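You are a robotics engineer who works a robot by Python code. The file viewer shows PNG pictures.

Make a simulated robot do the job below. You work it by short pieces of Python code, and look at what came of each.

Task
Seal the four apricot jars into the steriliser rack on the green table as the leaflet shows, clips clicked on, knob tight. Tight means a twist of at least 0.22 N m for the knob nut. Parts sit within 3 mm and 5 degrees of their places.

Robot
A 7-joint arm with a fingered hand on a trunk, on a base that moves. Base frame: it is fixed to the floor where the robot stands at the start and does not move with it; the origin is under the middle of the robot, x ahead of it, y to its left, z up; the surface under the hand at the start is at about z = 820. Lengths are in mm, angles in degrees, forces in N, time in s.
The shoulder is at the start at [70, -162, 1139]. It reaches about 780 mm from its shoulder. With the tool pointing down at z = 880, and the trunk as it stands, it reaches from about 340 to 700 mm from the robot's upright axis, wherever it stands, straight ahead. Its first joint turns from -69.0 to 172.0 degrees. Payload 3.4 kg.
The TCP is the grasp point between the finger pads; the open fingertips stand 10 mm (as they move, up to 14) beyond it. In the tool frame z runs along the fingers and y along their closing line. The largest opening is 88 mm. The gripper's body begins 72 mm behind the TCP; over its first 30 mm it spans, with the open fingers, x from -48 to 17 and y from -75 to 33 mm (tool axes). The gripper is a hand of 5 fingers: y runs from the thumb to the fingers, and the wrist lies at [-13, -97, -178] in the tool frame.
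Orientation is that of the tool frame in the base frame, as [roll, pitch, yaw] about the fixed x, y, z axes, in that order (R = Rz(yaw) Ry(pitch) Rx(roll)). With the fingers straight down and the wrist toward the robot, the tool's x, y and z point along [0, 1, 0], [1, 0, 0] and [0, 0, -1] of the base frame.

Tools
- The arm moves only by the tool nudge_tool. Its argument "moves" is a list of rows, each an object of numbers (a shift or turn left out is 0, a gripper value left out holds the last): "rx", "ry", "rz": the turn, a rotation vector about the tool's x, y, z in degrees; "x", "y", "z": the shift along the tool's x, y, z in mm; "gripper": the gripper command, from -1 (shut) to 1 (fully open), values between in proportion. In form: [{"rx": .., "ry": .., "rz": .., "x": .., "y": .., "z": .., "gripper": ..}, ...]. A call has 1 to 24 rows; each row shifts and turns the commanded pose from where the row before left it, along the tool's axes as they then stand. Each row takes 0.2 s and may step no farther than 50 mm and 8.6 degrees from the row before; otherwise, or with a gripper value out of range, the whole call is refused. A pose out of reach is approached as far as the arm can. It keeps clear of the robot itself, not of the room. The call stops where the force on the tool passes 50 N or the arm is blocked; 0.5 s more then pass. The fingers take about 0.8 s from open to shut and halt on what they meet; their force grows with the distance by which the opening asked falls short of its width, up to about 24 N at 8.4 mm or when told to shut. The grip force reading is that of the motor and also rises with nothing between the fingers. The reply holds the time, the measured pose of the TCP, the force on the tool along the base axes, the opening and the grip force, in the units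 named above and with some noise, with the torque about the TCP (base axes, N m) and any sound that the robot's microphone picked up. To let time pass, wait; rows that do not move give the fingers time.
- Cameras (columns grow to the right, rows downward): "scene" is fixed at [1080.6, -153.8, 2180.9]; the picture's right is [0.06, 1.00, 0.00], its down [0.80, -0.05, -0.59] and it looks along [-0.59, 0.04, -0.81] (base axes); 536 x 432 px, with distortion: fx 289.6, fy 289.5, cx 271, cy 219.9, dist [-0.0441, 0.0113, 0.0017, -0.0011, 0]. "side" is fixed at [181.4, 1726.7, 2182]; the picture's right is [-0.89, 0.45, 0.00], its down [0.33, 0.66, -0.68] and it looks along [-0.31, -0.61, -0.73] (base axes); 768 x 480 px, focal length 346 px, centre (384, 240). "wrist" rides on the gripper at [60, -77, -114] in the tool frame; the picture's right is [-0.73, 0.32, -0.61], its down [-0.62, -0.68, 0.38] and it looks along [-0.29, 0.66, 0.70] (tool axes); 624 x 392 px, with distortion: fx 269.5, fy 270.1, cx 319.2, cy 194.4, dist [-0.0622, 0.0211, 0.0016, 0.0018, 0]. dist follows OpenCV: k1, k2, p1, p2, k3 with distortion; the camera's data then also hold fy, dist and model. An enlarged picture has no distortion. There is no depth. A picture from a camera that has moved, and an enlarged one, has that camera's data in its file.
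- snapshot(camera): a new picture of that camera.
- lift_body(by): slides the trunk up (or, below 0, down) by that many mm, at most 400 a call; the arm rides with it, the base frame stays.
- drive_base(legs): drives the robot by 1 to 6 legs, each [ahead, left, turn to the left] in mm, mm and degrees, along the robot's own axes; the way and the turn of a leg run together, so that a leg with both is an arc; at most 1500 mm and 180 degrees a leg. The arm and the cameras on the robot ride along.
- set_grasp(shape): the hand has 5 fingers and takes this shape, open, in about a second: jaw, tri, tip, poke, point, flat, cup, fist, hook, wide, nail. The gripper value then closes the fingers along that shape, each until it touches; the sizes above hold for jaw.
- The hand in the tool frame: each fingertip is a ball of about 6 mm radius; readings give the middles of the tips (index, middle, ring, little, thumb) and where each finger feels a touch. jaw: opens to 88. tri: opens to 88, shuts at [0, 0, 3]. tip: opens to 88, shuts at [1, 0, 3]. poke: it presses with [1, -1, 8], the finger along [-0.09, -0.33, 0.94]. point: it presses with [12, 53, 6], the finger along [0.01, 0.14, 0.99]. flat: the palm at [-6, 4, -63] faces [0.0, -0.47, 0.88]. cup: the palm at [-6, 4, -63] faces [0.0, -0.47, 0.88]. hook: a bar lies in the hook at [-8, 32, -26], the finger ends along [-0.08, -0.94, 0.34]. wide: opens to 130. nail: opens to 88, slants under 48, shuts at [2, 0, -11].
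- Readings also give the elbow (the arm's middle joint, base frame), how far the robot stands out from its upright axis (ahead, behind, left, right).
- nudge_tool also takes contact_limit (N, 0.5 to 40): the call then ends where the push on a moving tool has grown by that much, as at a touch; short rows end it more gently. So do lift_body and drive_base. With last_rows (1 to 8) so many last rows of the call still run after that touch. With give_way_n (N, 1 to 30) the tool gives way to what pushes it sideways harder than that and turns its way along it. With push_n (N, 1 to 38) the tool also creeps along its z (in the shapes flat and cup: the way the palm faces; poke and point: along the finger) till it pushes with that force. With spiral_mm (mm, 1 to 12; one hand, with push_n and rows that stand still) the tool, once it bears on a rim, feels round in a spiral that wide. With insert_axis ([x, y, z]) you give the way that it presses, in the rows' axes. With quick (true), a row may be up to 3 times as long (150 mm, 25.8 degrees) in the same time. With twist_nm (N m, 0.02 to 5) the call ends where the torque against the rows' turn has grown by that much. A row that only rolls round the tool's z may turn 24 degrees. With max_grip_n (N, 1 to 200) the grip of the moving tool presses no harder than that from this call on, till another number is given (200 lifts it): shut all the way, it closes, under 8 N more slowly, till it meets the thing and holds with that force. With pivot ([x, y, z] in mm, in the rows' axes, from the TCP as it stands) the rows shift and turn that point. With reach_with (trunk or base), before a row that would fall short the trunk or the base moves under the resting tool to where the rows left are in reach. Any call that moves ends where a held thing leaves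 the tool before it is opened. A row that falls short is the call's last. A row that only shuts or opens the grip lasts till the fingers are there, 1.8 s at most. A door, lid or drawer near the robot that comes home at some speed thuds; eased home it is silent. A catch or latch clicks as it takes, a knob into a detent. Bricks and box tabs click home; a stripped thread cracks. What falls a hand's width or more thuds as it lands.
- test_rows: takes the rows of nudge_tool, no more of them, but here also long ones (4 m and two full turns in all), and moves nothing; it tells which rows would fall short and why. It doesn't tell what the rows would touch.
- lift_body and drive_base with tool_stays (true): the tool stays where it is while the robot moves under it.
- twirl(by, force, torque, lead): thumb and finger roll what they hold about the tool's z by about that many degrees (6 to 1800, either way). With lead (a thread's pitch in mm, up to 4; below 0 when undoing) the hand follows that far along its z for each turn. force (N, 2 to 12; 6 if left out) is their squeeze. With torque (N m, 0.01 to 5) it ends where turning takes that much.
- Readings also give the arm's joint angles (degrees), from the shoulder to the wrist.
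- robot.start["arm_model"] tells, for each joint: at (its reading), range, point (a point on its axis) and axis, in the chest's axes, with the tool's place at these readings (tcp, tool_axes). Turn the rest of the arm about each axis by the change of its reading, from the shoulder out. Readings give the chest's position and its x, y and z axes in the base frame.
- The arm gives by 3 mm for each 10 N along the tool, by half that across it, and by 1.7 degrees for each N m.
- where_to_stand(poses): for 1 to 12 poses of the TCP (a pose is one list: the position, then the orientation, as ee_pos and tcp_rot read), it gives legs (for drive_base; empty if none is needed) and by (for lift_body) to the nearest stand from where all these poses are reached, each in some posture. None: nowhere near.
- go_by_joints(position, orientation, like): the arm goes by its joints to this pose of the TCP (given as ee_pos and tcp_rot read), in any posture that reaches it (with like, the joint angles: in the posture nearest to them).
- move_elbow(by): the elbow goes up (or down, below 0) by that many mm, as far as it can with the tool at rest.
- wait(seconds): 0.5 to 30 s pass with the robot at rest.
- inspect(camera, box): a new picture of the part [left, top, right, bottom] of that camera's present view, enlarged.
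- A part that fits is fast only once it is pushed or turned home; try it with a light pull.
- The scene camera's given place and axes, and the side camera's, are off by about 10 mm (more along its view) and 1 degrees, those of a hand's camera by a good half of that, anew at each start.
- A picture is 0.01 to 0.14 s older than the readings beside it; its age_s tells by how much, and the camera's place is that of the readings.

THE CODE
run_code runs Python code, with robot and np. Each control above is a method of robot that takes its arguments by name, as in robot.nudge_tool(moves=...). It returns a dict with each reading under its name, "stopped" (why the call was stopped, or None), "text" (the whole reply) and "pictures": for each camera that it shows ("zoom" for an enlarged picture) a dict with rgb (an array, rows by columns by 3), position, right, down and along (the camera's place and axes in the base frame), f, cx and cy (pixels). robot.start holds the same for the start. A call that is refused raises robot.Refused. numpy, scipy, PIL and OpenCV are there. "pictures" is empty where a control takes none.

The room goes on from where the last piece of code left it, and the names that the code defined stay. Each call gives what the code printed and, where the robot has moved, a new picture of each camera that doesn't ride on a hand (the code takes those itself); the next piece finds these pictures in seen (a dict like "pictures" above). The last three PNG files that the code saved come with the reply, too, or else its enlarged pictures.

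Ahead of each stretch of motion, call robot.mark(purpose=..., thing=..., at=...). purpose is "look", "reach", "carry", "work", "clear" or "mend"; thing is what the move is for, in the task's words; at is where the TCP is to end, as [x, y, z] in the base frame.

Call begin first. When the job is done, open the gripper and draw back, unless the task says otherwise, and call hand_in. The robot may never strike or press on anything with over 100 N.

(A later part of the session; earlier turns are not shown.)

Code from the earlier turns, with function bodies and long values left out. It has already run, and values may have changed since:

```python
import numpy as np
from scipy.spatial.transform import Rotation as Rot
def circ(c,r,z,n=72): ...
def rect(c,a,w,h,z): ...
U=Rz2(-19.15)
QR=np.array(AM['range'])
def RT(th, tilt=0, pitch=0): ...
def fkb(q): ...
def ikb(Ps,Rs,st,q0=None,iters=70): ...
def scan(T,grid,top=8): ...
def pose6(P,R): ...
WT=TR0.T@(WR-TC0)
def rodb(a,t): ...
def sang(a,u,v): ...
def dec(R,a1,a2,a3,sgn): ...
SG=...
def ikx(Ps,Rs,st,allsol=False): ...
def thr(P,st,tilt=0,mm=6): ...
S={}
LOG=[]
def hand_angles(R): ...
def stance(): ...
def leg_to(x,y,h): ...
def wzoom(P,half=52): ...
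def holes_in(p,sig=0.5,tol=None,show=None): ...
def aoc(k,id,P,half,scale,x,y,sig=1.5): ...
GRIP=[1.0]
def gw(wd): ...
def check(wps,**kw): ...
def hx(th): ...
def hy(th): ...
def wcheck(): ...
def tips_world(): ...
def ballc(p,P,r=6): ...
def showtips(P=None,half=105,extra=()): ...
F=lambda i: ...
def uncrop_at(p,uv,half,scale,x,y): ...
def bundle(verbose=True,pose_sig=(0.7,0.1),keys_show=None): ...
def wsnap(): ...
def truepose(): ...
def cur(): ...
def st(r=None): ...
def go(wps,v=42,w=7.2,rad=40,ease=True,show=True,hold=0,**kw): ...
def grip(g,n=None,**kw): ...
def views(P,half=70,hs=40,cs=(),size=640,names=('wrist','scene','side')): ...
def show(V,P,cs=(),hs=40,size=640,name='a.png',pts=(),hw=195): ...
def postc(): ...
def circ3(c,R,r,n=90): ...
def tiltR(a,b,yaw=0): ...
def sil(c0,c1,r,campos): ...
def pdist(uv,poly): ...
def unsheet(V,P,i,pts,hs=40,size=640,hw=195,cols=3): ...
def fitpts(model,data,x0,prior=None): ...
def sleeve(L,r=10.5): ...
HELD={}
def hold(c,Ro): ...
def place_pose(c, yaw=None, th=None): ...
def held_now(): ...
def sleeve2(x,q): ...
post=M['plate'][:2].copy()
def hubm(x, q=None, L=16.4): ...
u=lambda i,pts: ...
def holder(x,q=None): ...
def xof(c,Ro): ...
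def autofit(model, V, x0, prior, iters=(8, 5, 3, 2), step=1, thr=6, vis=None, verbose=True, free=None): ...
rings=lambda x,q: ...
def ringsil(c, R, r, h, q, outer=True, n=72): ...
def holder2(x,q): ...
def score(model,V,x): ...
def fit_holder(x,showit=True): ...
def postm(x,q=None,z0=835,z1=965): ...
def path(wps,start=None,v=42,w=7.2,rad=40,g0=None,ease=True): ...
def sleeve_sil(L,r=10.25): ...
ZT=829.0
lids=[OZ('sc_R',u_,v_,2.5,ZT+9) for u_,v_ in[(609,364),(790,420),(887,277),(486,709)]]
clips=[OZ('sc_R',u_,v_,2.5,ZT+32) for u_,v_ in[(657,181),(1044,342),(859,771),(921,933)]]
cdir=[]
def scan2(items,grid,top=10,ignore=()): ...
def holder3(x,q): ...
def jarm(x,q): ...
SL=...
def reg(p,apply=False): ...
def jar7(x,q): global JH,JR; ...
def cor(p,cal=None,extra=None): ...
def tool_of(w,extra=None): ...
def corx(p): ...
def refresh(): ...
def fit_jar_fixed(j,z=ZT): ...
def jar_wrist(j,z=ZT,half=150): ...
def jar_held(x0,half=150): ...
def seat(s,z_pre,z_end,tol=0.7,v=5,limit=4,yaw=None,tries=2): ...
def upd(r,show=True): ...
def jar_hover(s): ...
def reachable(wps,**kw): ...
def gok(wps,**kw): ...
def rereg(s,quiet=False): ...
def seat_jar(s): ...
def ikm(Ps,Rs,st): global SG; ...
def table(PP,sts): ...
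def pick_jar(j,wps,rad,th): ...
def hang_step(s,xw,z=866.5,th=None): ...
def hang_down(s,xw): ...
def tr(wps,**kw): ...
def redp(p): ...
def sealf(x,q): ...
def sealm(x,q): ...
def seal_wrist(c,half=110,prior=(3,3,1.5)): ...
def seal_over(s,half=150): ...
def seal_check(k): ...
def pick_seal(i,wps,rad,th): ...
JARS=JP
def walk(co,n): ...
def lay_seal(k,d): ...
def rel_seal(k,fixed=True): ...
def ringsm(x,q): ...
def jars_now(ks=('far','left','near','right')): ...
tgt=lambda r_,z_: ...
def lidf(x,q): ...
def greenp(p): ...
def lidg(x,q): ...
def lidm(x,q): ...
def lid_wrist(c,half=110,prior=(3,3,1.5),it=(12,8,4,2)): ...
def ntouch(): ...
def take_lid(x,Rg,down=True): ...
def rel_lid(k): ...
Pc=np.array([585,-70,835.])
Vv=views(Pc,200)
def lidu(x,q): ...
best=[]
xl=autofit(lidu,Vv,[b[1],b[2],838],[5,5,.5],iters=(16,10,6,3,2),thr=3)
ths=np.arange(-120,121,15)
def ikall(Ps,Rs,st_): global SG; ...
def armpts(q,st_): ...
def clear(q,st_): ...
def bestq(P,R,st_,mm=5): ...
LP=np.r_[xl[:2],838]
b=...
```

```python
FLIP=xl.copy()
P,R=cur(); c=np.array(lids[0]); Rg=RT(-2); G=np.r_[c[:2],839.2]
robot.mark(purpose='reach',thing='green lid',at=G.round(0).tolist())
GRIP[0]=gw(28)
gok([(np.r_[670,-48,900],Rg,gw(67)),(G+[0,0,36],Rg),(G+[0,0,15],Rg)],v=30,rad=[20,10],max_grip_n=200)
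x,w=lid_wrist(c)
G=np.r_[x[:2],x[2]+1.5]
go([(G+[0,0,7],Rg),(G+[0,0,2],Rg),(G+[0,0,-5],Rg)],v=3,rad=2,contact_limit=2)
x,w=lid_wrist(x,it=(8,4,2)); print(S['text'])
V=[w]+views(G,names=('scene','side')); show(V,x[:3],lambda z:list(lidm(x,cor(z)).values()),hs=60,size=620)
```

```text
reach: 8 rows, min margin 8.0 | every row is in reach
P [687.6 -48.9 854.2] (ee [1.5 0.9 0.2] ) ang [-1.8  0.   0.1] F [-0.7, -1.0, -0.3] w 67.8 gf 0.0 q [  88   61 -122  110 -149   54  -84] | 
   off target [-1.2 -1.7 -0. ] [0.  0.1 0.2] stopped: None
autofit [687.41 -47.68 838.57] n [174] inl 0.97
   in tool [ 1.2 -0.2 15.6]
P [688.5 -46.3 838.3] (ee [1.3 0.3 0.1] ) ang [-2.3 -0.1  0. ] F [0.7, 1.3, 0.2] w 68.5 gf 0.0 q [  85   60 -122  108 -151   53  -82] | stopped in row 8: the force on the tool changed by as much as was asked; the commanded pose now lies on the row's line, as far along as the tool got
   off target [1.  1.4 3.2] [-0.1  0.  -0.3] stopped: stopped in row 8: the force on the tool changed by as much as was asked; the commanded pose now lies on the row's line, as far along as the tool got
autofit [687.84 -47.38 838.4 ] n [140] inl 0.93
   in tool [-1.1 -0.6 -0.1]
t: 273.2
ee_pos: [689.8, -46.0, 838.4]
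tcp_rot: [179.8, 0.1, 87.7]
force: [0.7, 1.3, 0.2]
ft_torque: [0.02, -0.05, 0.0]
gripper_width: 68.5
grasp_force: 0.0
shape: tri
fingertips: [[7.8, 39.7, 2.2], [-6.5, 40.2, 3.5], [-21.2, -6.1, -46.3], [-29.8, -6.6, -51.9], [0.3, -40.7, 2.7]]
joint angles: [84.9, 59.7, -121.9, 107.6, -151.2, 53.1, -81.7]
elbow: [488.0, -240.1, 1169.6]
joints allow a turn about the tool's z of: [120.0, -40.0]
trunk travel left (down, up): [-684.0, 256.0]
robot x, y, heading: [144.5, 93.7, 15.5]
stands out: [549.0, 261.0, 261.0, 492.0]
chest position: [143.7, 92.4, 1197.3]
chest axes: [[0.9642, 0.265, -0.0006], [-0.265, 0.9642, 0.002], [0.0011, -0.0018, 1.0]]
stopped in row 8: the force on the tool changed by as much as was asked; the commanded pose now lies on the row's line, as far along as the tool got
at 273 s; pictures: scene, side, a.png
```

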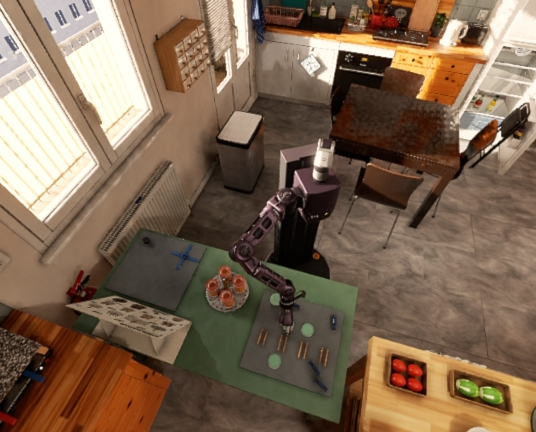

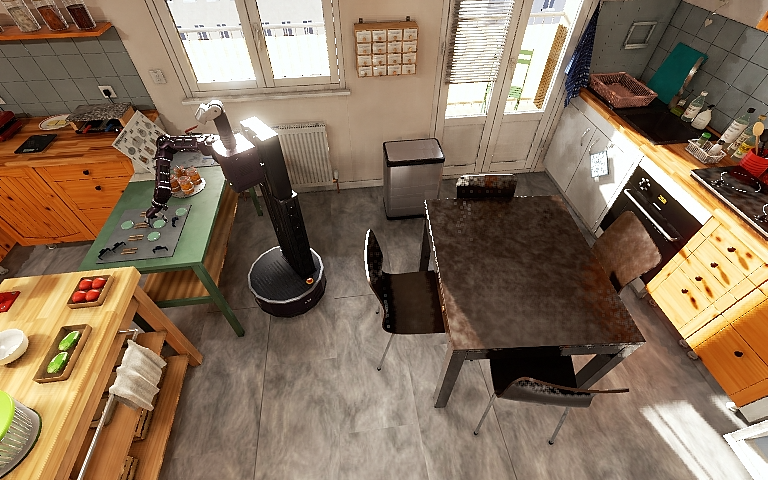

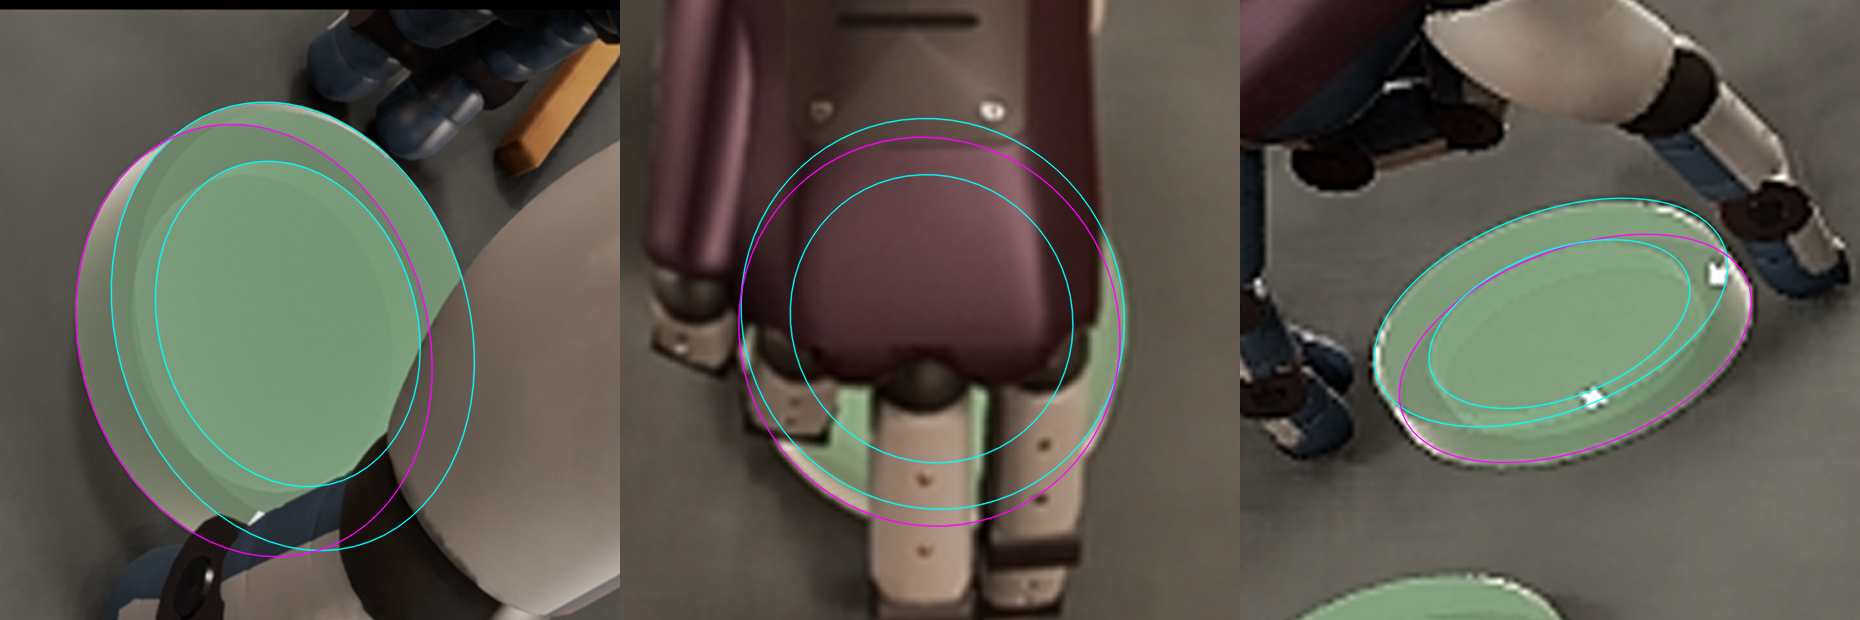

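```python
grip(-1,7); x,w=lid_wrist([*x,0,0],prior=(3,3,1.5,3,3),it=(10,6,4,2)); hold(x[:3],tiltR(*x[3:5]))
V=[w]+views(G,names=('scene','side')); show(V,x[:3],lambda z:list(lidm(x,cor(z)).values()),hs=60,size=620)
```

```text
P [688.1 -46.9 837.9] (ee [ 2.1 -0.1 -0. ] ) ang [-2.2 -0.1  0. ] F [-0.5, 0.7, 0.8] w 54.2 gf 7.4 q [  85   60 -122  108 -151   53  -82] | mean force: [0.68, -0.13, 0.92] | touch: [[5.9, 27.1, 3.8], [-7.0, 28.3, 3.5], -, -, [-0.6, -29.5, 2.9]]
   tips [[7.2, 30.4, 2.8], [-7.3, 31.6, 3.3], [-1.0, -33.9, 3.3]]
autofit [686.94 -47.82 837.91   0.02  -0.25] n [142] inl 0.82
   in tool [-1.  -1.1  0. ]
in hand [-1.   -1.14  0.03] [-0.002 -0.005 -1.   ]
at 275 s; pictures: scene, side, a.png
```

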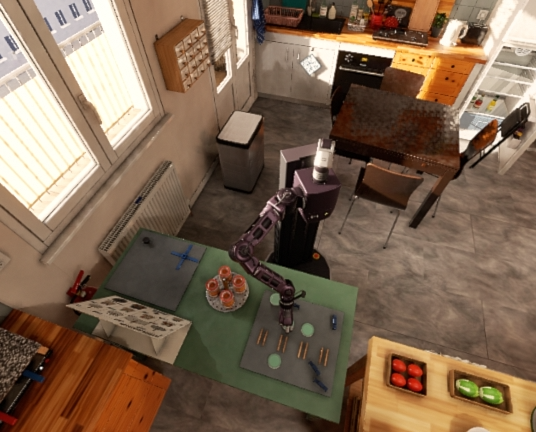

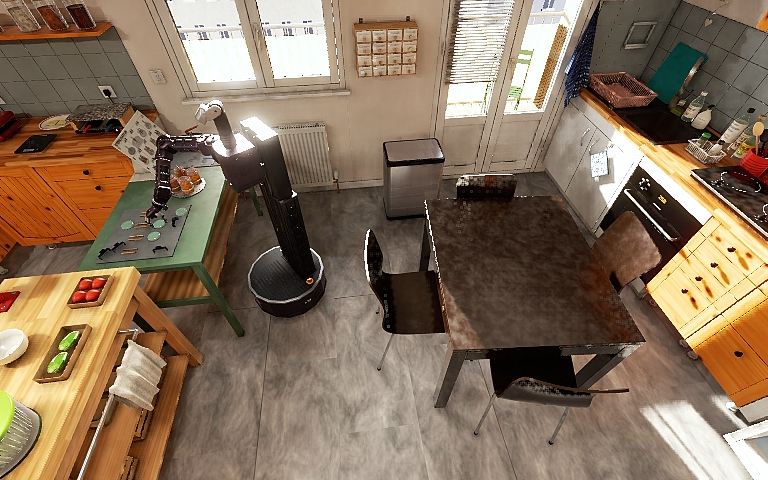

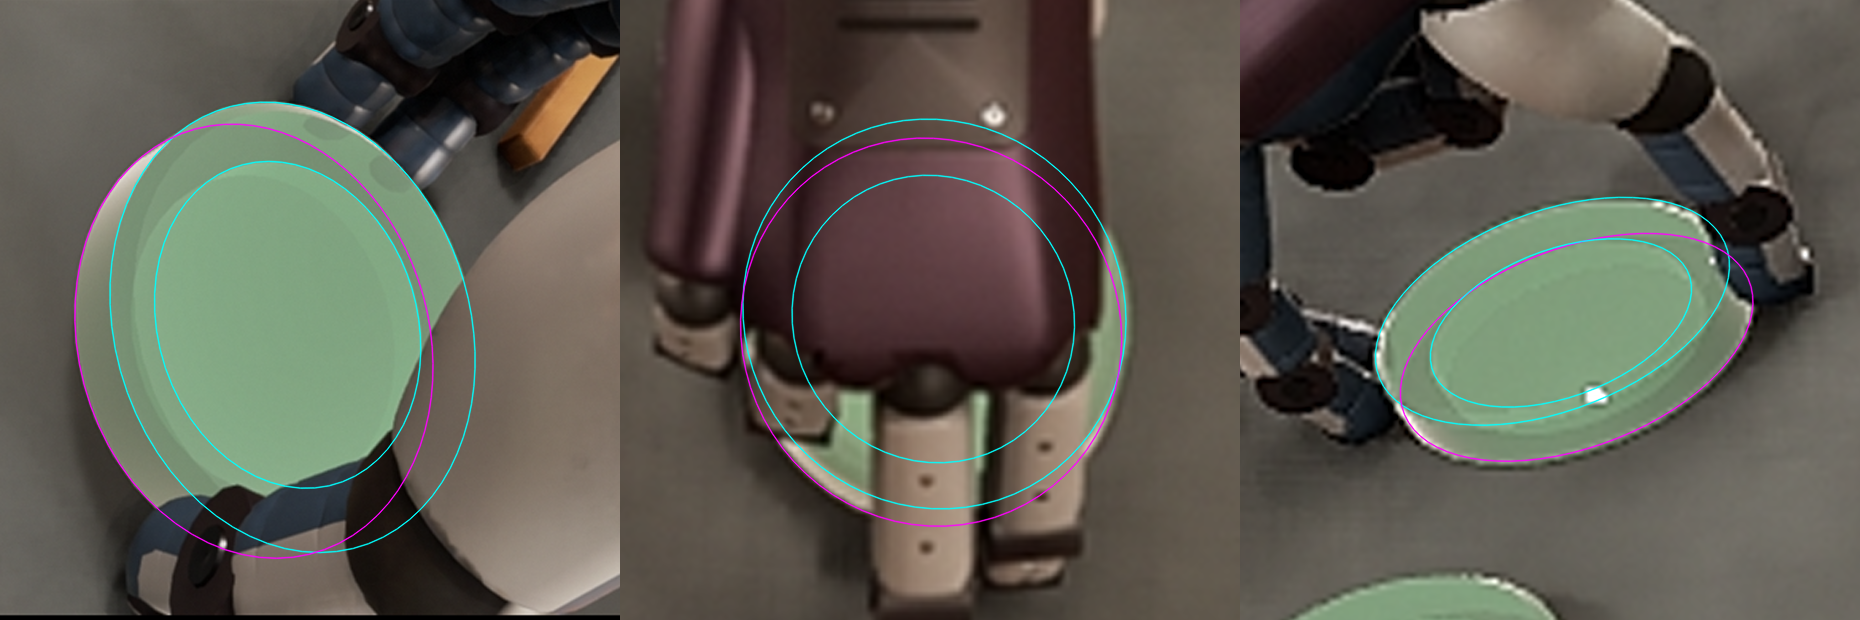

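```python
robot.mark(purpose='carry',thing='green lid',at=[508,-273,936])
P,R=cur(); go([(P+[0,0,14],R)],v=7,hold=2)
x,w=lid_wrist(xof(*held_now())[:5],prior=(3,3,1.5,3,3),it=(10,6,4,2)); hold(x[:3],tiltR(*x[3:5])); print(S['fingertips'])
V=[w]+views(x[:3],names=('scene','side')); show(V,x[:3],lambda z:list(lidm(x,cor(z)).values()),hs=60,size=620)
```

```text
P [687.9 -46.9 851.6] (ee [1.6 0.5 0.5] ) ang [-2.3 -0.1 -0. ] F [0.9, 0.0, -0.1] w 51.6 gf 7.2 q [  87   61 -122  109 -149   54  -84] | mean force: [0.12, 0.26, -0.41] | touch: [[6.2, 27.0, 3.9], [-6.8, 27.9, 4.7], -, -, [-0.1, -28.8, 3.3]]
   off target [-0.3 -0.1 -0.3] [ 0.  -0.  -0.1] stopped: None
autofit [686.75 -48.09 851.38   0.1    0.39] n [109] inl 0.87
   in tool [-1.2 -1.1  0.2]
in hand [-1.2  -1.07  0.22] [-0.003  0.007 -1.   ]
[[7.1, 30.4, 4.2], [-6.1, 32.5, 4.2], [-21.4, -4.5, -53.7], [-30.6, -5.1, -59.2], [-1.0, -33.9, 3.3]]
at 276 s; pictures: scene, side, a.png
```

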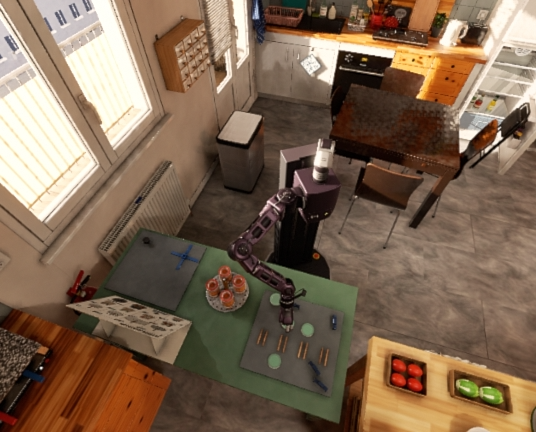

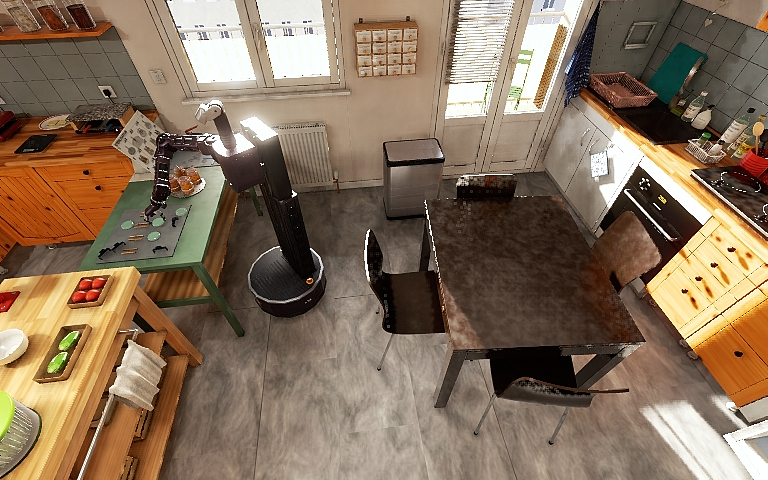

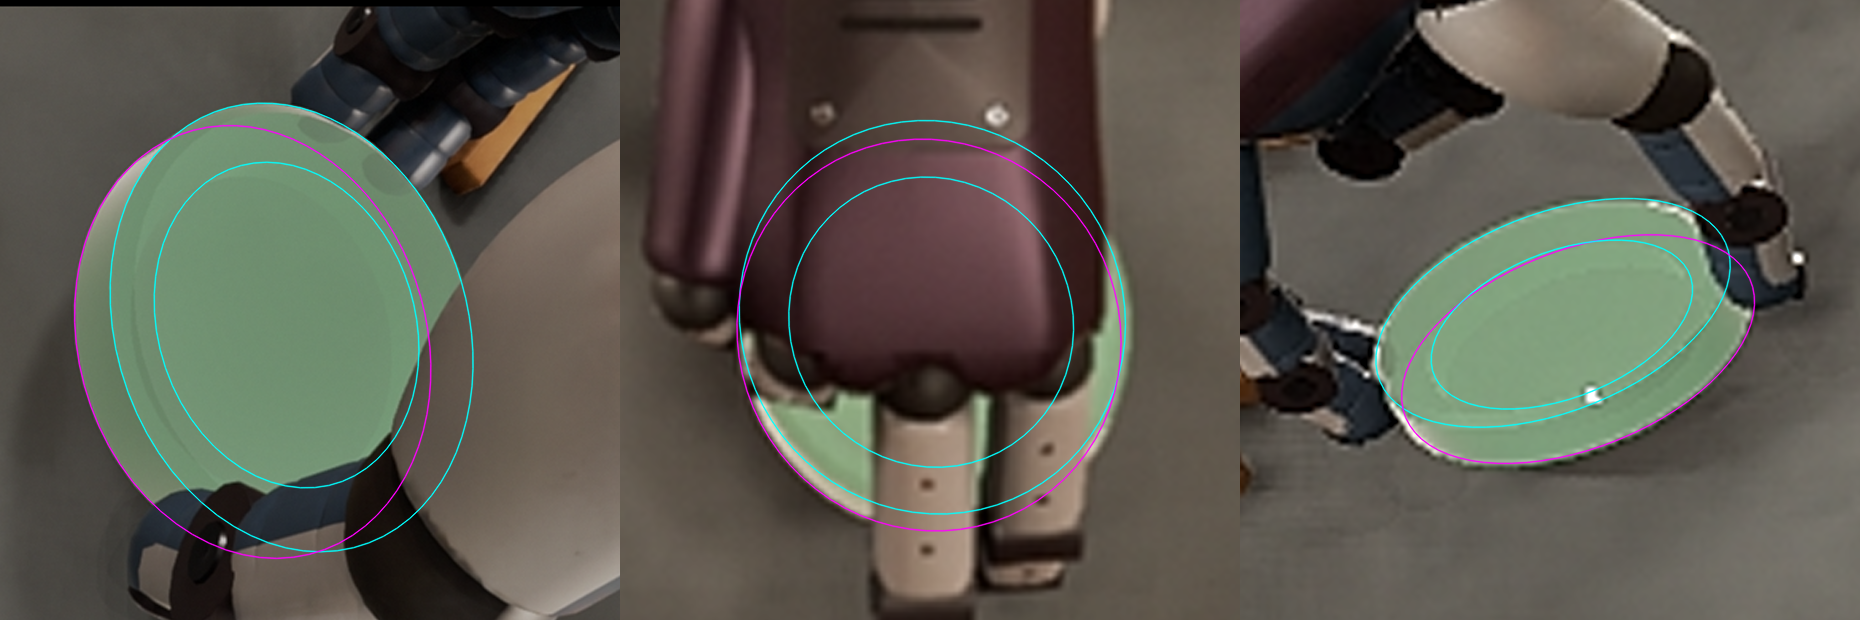

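```python
P,R=cur(); s=JARS['left']
gok([(np.r_[672,-65,885],RT(-2)),(np.r_[560,-200,962],RT(0)),place_pose([*s,962],th=1),place_pose([*s,946],th=1)],v=30,rad=[20,40,12])
d=rel_lid('left')
```

```text
reach: 15 rows, min margin 10.0 | every row is in reach
P [ 509.5 -272.2  945.7] (ee [1.2 0.9 0.6] ) ang [ 0.9 -0.2 -0.4] F [0.6, 1.0, -0.9] w 52.6 gf 7.1 q [  95  128 -109  129 -118   45 -155] | touch: [[6.0, 27.1, 3.9], [-6.2, 28.4, 4.7], -, -, [-1.9, -29.3, 2.8]]
   off target [ 0.8 -0.6 -0.5] [-0.  -0.  -0.1] stopped: None
autofit [ 508.45 -273.59  945.36    0.03   -0.4 ] n [104] inl 0.9
in hand [-1.39 -1.12  0.37] [-0.004  0.    -1.   ]
wrist: jar [ 507.9 -273.6  828.8] lid-jar [  0.54   0.01 116.56]
fixed: lid-jar [  0.2   -0.06 116.33]
at 280 s; pictures: scene, side, b.png
```

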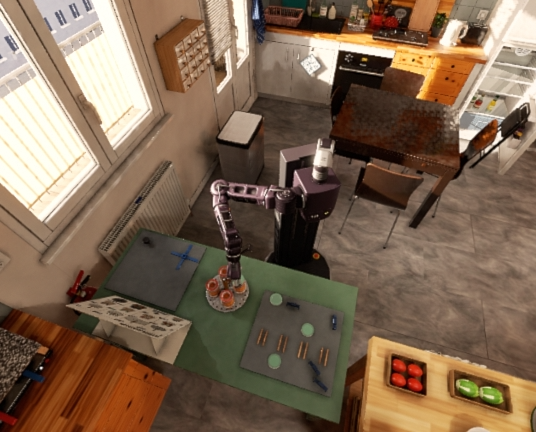

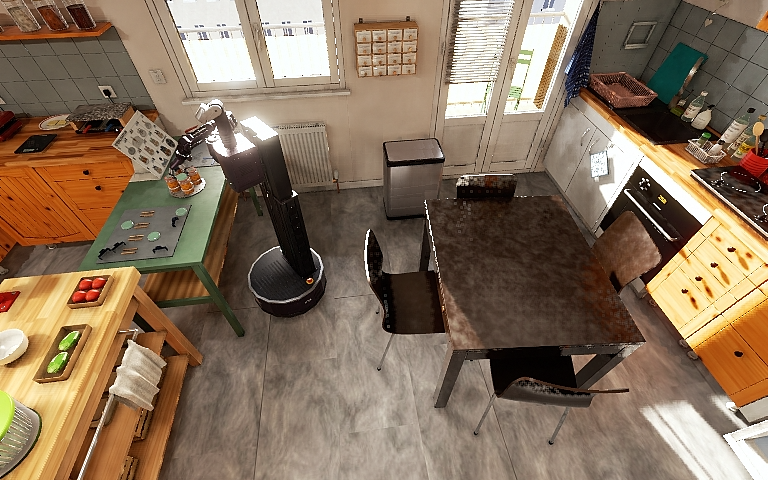

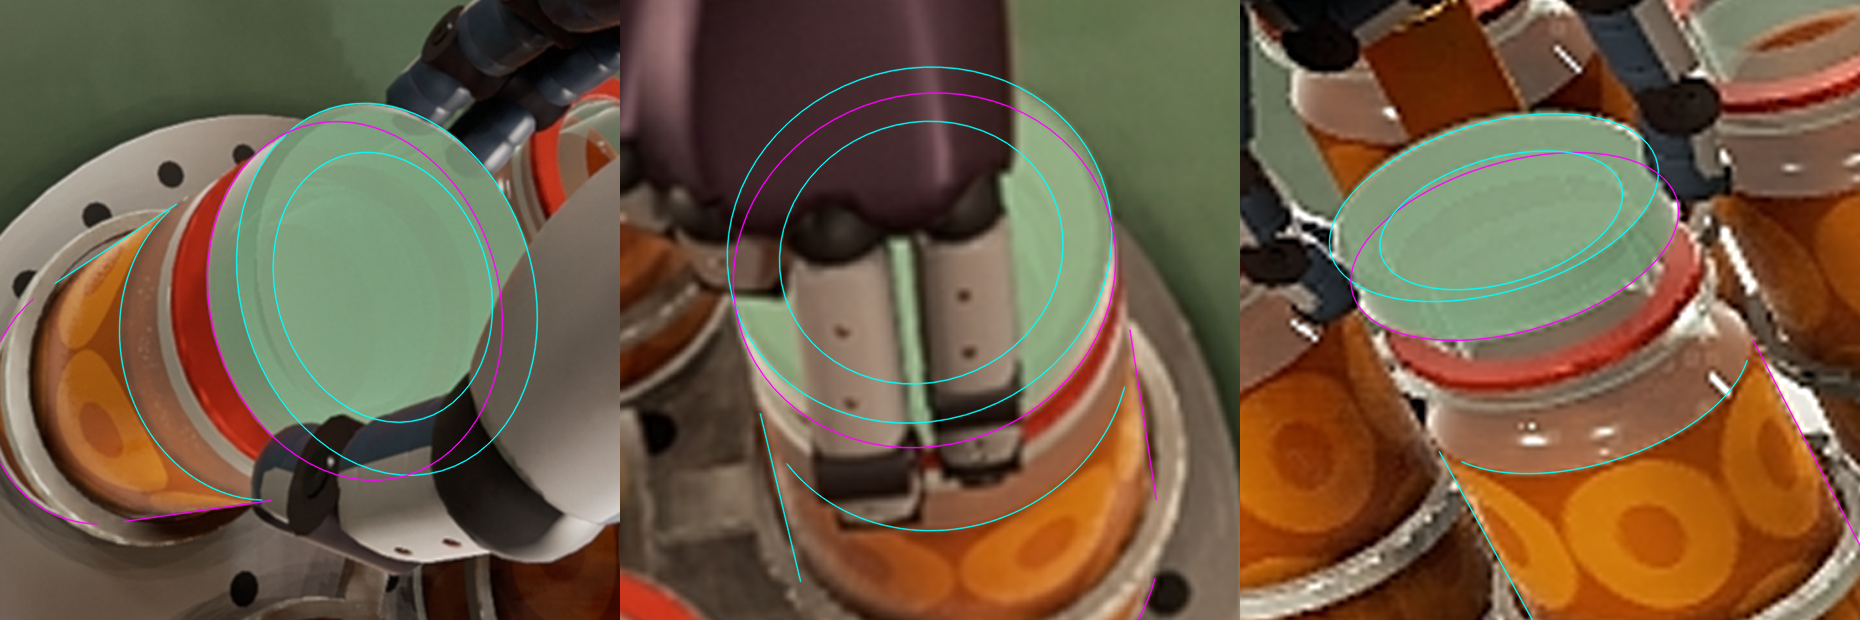

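```python
def lay_lid(k,d):
    if np.linalg.norm(d[:2])>.7:
        P,R=cur(); go([(P+np.r_[-.8*d[:2],min(-1,112.8-d[2])],R)],v=3,hold=1,show=False); d=rel_lid(k)
    P,R=cur(); e=np.r_[-.7*d[:2],0]; go([(P+e+[0,0,-1],R),(P+e+[0,0,103-d[2]],R)],v=3,rad=.5,contact_limit=3)
    return rel_lid(k)
d=lay_lid('left',d)
```

```text
P [ 508.8 -271.7  935.5] (ee [1.9 0.3 1. ] ) ang [ 1.  -0.3 -0.4] F [-1.0, 0.1, -0.1] w 52.7 gf 7.1 q [  95  127 -112  129 -120   44 -154] | touch: [[7.2, 26.8, 4.3], [-5.6, 28.5, 4.2], -, -, [-0.2, -29.5, 2.9]] | stopped in row 6: the force on the tool changed by as much as was asked; the commanded pose now lies on the row's line, as far along as the tool got
   off target [-0.5  0.4  3.2] [-0.1 -0.   0.1] stopped: stopped in row 6: the force on the tool changed by as much as was asked; the commanded pose now lies on the row's line, as far along as the tool got
autofit [ 507.57 -273.39  935.3     0.08   -0.4 ] n [114] inl 0.9
in hand [-1.64 -1.22  0.2 ] [-0.007  0.001 -1.   ]
wrist: jar [ 506.7 -274.1  828.3] lid-jar [  0.85   0.67 106.98]
fixed: lid-jar [  1.02   0.85 106.86]
at 282 s; pictures: scene, side, b.png
```

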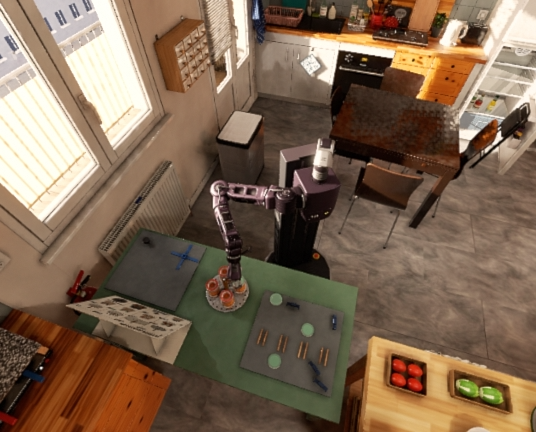

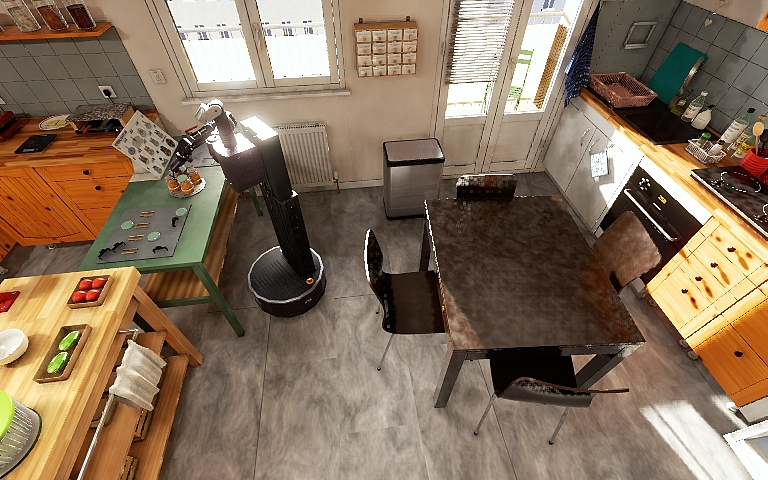

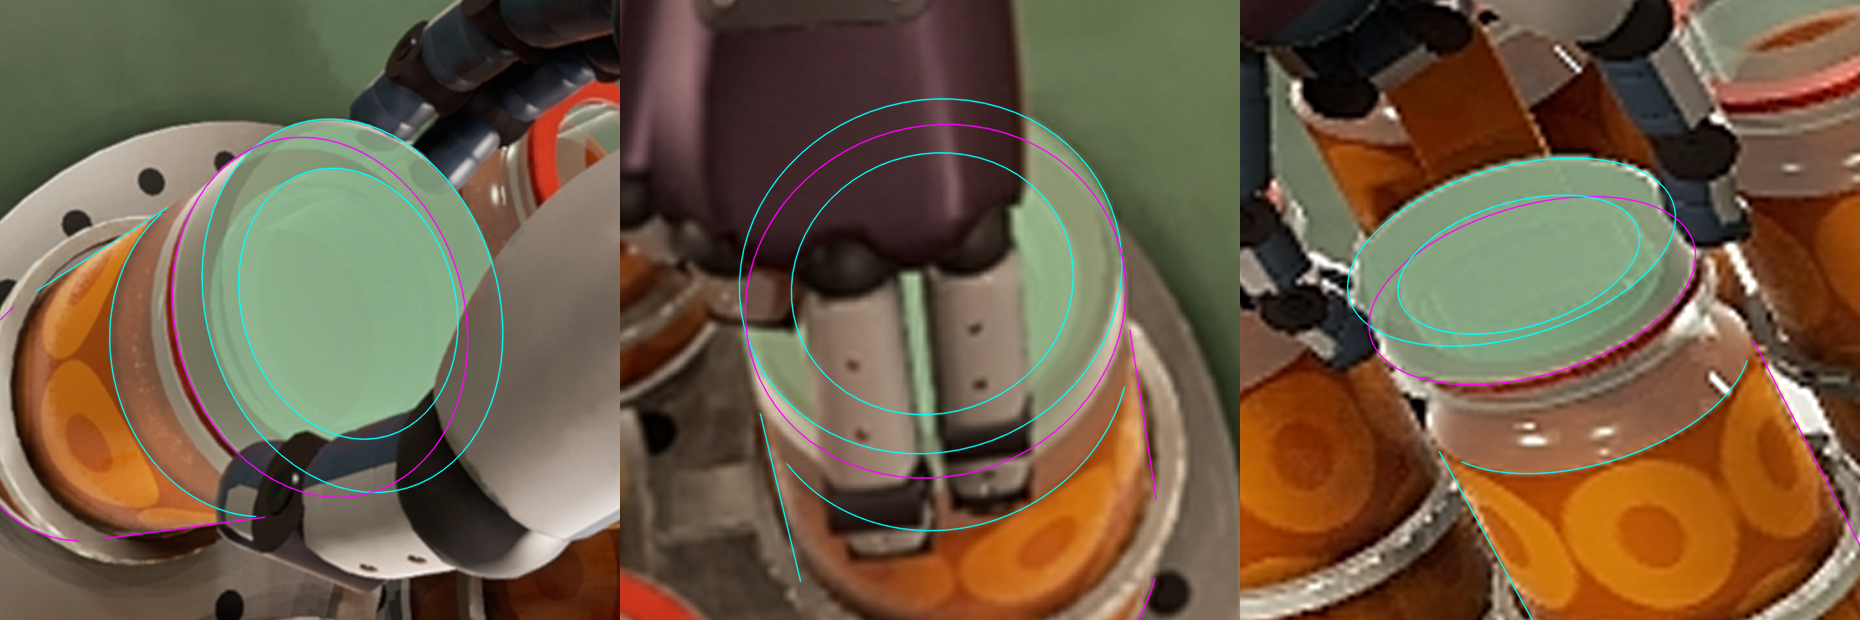

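```python
def lid_check(k,name='a.png'):
    s=JARS[k]; V=views(np.r_[s,925],110); xs=autofit(lidm,V[1:],[*s,935.3,0,0],[3,3,3,4,4],iters=(8,4,2),thr=3); print('  vs jar',(xs[:3]-np.r_[s,ZT]).round(2))
    xw=autofit(lidm,V[:1],xs,[3,3,3,4,4],iters=(12,8,4,2),thr=3)
    show(V,np.r_[s,925],lambda z:[],hs=55,size=600,hw=160,name=name); return xs
def pick_lid(c,wps,rad,th,v=42):
    c=np.array(c); Rg=RT(th); G=np.r_[c[:2],839.2]
    robot.mark(purpose='reach',thing='green lid',at=G.round(0).tolist())
    gok(wps+[(G+[0,0,36],Rg,gw(67)),(G+[0,0,15],Rg)],rad=rad+[12],v=v)
    x,w=lid_wrist(c); G=np.r_[x[:2],x[2]+1.5]
    go([(G+[0,0,7],Rg),(G+[0,0,2],Rg),(G+[0,0,-5],Rg)],v=3,rad=2,contact_limit=2,show=False)
    x,w=lid_wrist(x,it=(8,4,2)); t=cur()[1].T@(x-cur()[0]); ok=abs(t[0])<2.6 and abs(t[1])<3.5 and -1.2<t[2]<1.0
    if ok:
        grip(-1,7); x,w=lid_wrist([*x,0,0],prior=(3,3,1.5,3,3),it=(10,6,4,2)); hold(x[:3],tiltR(*x[3:5]))
    V=[w]+views(G,names=('scene','side')); show(V,x[:3],lambda z:list(lidm(x,cor(z)).values()),hs=60,size=500,name='c.png')
    return ok and S['grasp_force']>5 and 48<S['gripper_width']<57 and ntouch()>=3 and HELD['c'][2]<1.2
robot.mark(purpose='clear',thing='green lid',at=[508,-273,965]); grip(gw(68),200); xs=lid_check('left')
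if xs[2]-ZT<107.8:
    P,R=cur(); print(pick_lid(lids[1],[(P+[0,0,30],R),(np.r_[600,-150,950],RT(-8)),(np.r_[700,10,895],RT(-20))],[12,60,30],-22))
```

```text
P [ 508.3 -272.   935.3] (ee [2.  0.3 1. ] ) ang [ 1.  -0.3 -0.4] F [0.7, 0.5, 0.3] w 69.8 gf 0.0 q [  95  127 -112  129 -120   44 -154] | mean force: [0.18, -0.04, 0.24]
   tips [[6.8, 40.4, 4.5], [-7.2, 39.6, 2.9], [-0.1, -41.1, 3.5]]
autofit [ 508.4  -271.75  936.13   -0.57   -0.09] n [128, 173] inl 0.65
  vs jar [  0.73   1.05 107.13]
autofit [ 507.14 -273.38  935.87    0.08   -0.15] n [118] inl 0.86
  reach: 15 rows, min margin 9.0 | every row is in reach
P [718.8  42.8 855.5] (ee [1.5 0.2 0.4] ) ang [-21.9  -0.    0.2] F [-0.7, -0.6, -0.2] w 69.2 gf 0.1 q [  87   39 -118   98 -136   72  -66] | 
   off target [-0.8  1.6  1.3] [0.  0.2 0.1] stopped: None
autofit [718.39  42.55 838.89] n [177] inl 0.93
   in tool [-0.3 -0.2 16.6]
P [719.7  43.4 837.9] (ee [ 1.8 -0.2 -0.2] ) ang [-21.9   0.1  -0.3] F [0.3, 0.7, 0.9] w 69.7 gf 0.0 q [  85   38 -119   96 -138   70  -64] | touch: [-, [-9.8, 40.2, 9.6], -, -, -] | stopped in row 9: the force on the tool changed by as much as was asked; the commanded pose now lies on the row's line, as far along as the tool got
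   off target [1.3 0.9 2.5] [-0.  -0.3  0.1] stopped: stopped in row 9: the force on the tool changed by as much as was asked; the commanded pose now lies on the row's line, as far along as the tool got
autofit [718.79  42.63 838.25] n [145] inl 0.91
   in tool [-1.1 -0.5 -0.4]
P [720.6  42.3 838. ] (ee [ 1.4  0.3 -0.1] ) ang [-21.9   0.1  -0.4] F [1.8, 0.0, 2.3] w 59.0 gf 0.0 q [  85   38 -119   96 -138   70  -64] | mean force: [1.13, -0.23, 1.96] | touch: [-, [-8.6, 32.8, 9.7], -, -, -]
   tips [[7.2, 32.7, 3.7], [-7.1, 33.0, 4.1], [-0.5, -37.8, 3.2]]
autofit [718.3   42.95 837.9   -0.07  -0.44] n [127] inl 0.88
   in tool [-0.3 -2.4  0.1]
in hand [-0.29 -2.41  0.1 ] [-0.    -0.001 -1.   ]
False
at 292 s; pictures: scene, side, a.png, c.png
```

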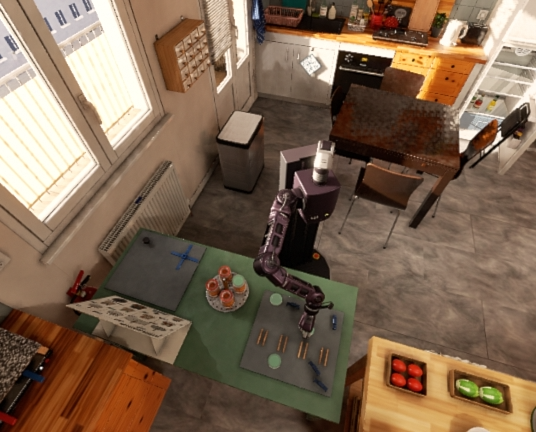

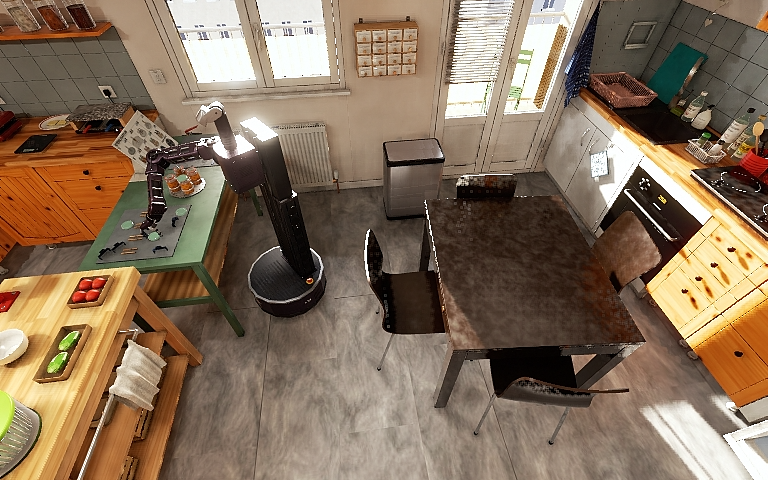

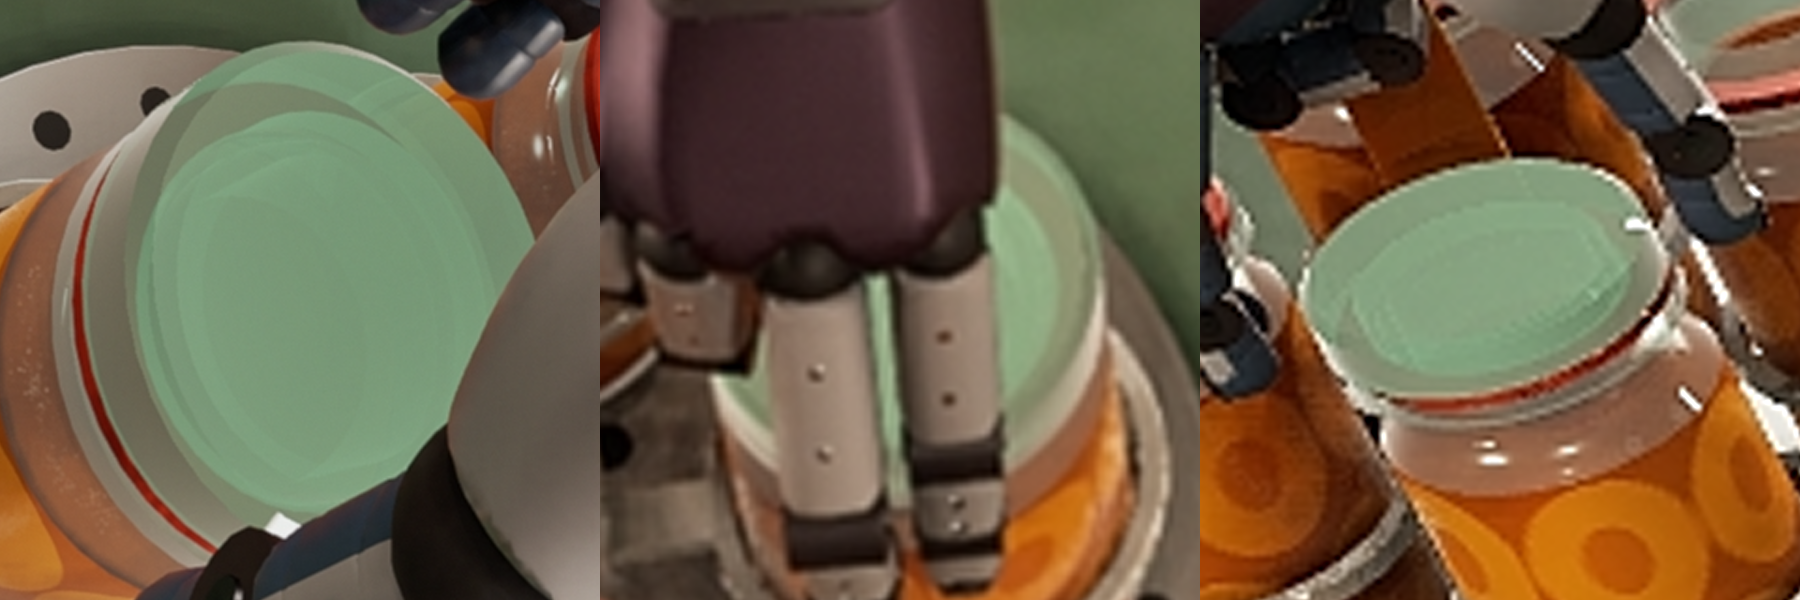

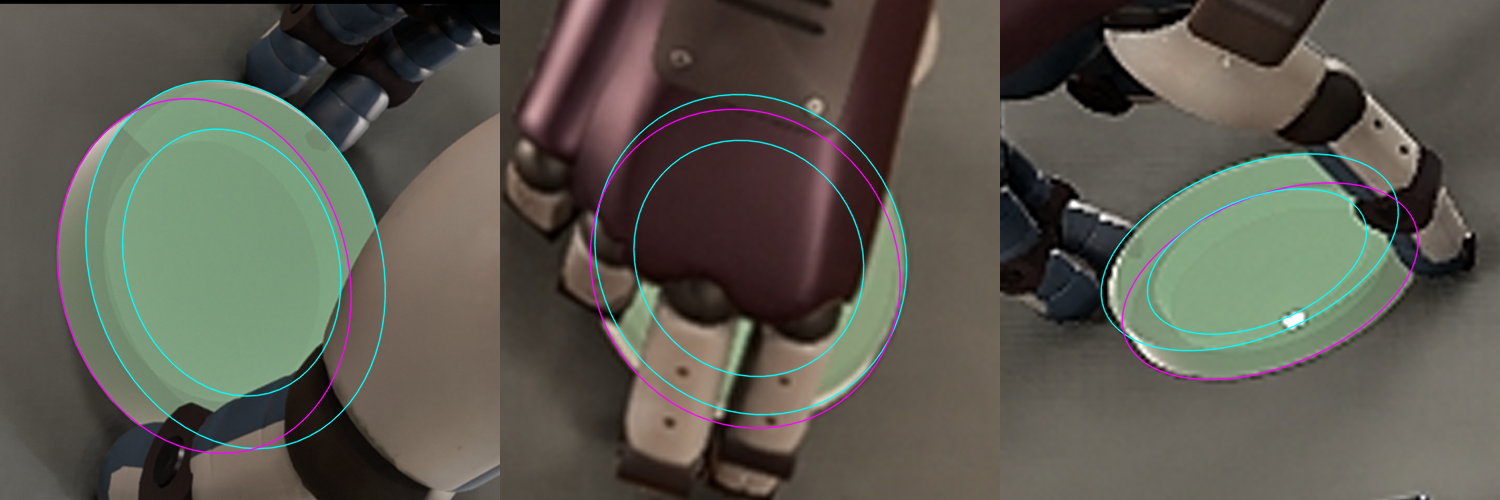

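```python
def regrip_lid(x,up=.7):
    r=upd(robot.nudge_tool(moves=[{'z':-up},{'gripper':-1.0}],max_grip_n=7))
    x,w=lid_wrist([*x[:3],0,0],prior=(3,3,1.5,3,3),it=(10,6,4,2)); hold(x[:3],tiltR(*x[3:5])); print(S['fingertips'])
    V=[w]+views(x[:3],names=('scene','side')); show(V,x[:3],lambda z:list(lidm(x,cor(z)).values()),hs=60,size=500,name='c.png')
    return S['grasp_force']>5 and 48<S['gripper_width']<57 and ntouch()>=3 and HELD['c'][2]<1.2
print(regrip_lid(held_now()[0]))
```

```text
P [719.3  43.1 838. ] (ee [0.8 0.5 0.4] ) ang [-21.9   0.   -0.3] F [0.5, 0.2, 2.6] w 53.3 gf 7.3 q [  85   38 -119   96 -138   70  -64] | touch: [[5.5, 24.5, 4.5], [-7.7, 26.0, 5.5], -, -, [0.0, -31.4, 2.6]]
autofit [717.74  42.48 833.97  -1.68  -0.3 ] n [128] inl 0.68
   in tool [-1.2 -1.2  4. ]
in hand [-1.19 -1.19  3.97] [ 0.026 -0.011 -1.   ]
[[7.3, 28.7, 4.0], [-6.9, 27.8, 4.4], [-21.1, -6.4, -50.1], [-30.2, -6.2, -55.1], [0.4, -36.7, 3.3]]
False
at 293 s; pictures: scene, side, c.png
```

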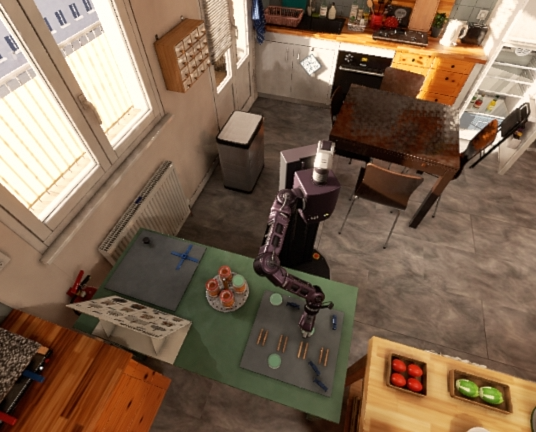

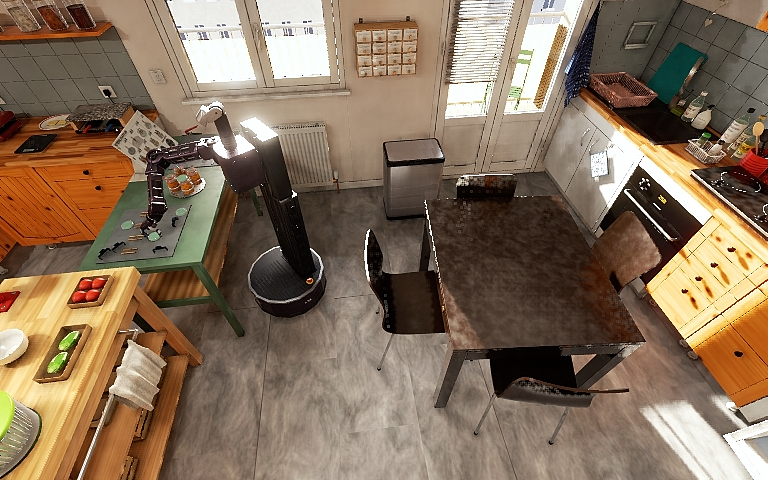

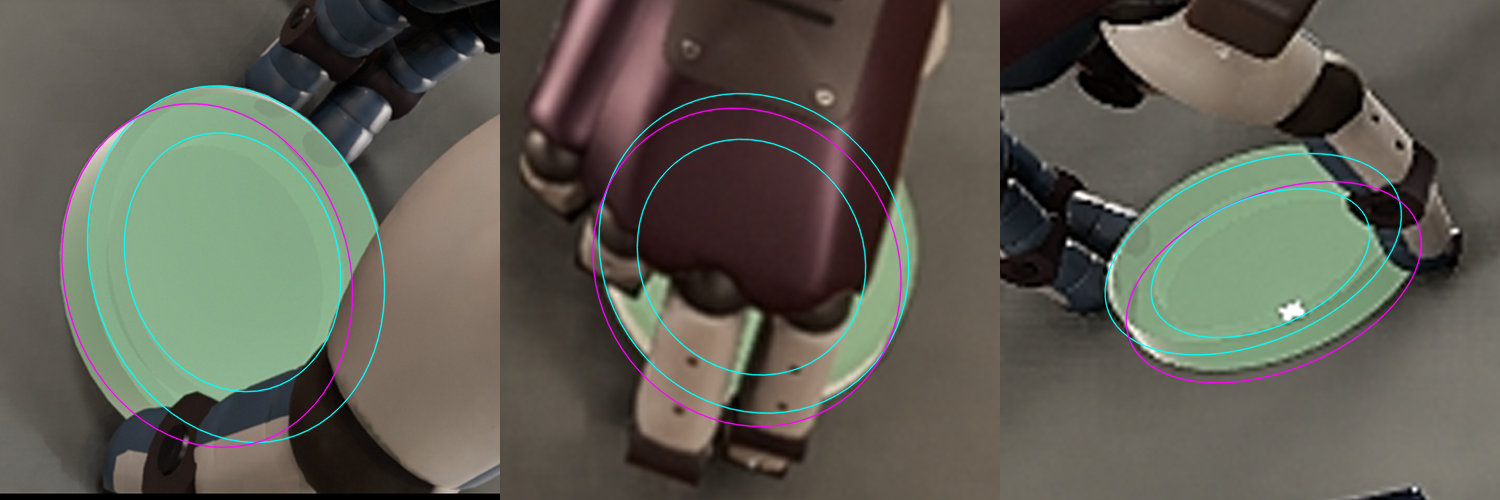

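```python
def lid_inhand(z0=0.2,half=110):
    P,R=cur(); f=np.array(S['fingertips']); y=((f[0,1]+f[1,1])/2+f[4,1])/2+.2; w=wzoom(P,half); cc=[]
    for dx,dy in ((0,0),(1.5,0),(-1.5,0),(0,1.5),(0,-1.5)):
        c=P+R@[-.5+dx,y+dy,z0]; x0=xof(c,R@np.diag([1,-1,-1.]))[:5]
        x=autofit(lidm,[w],x0,[2,2,1,3,3],iters=(6,4,2),thr=3,verbose=False); cc.append((score(lidm,[w],x),x))
    x=max(cc,key=lambda a:a[0])[1]; hold(x[:3],tiltR(*x[3:5])); return x,w
x,w=lid_inhand(); print(x.round(2)); show([w]+views(x[:3],names=('side',)),x[:3],lambda z:list(lidm(x,cor(z)).values()),hs=60,size=600)
```

```text
in hand [ 0.12 -4.51 -0.97] [-0.001  0.013 -1.   ]
[715.12  44.94 838.91   0.26   0.45]
at 293 s; pictures: a.png
```

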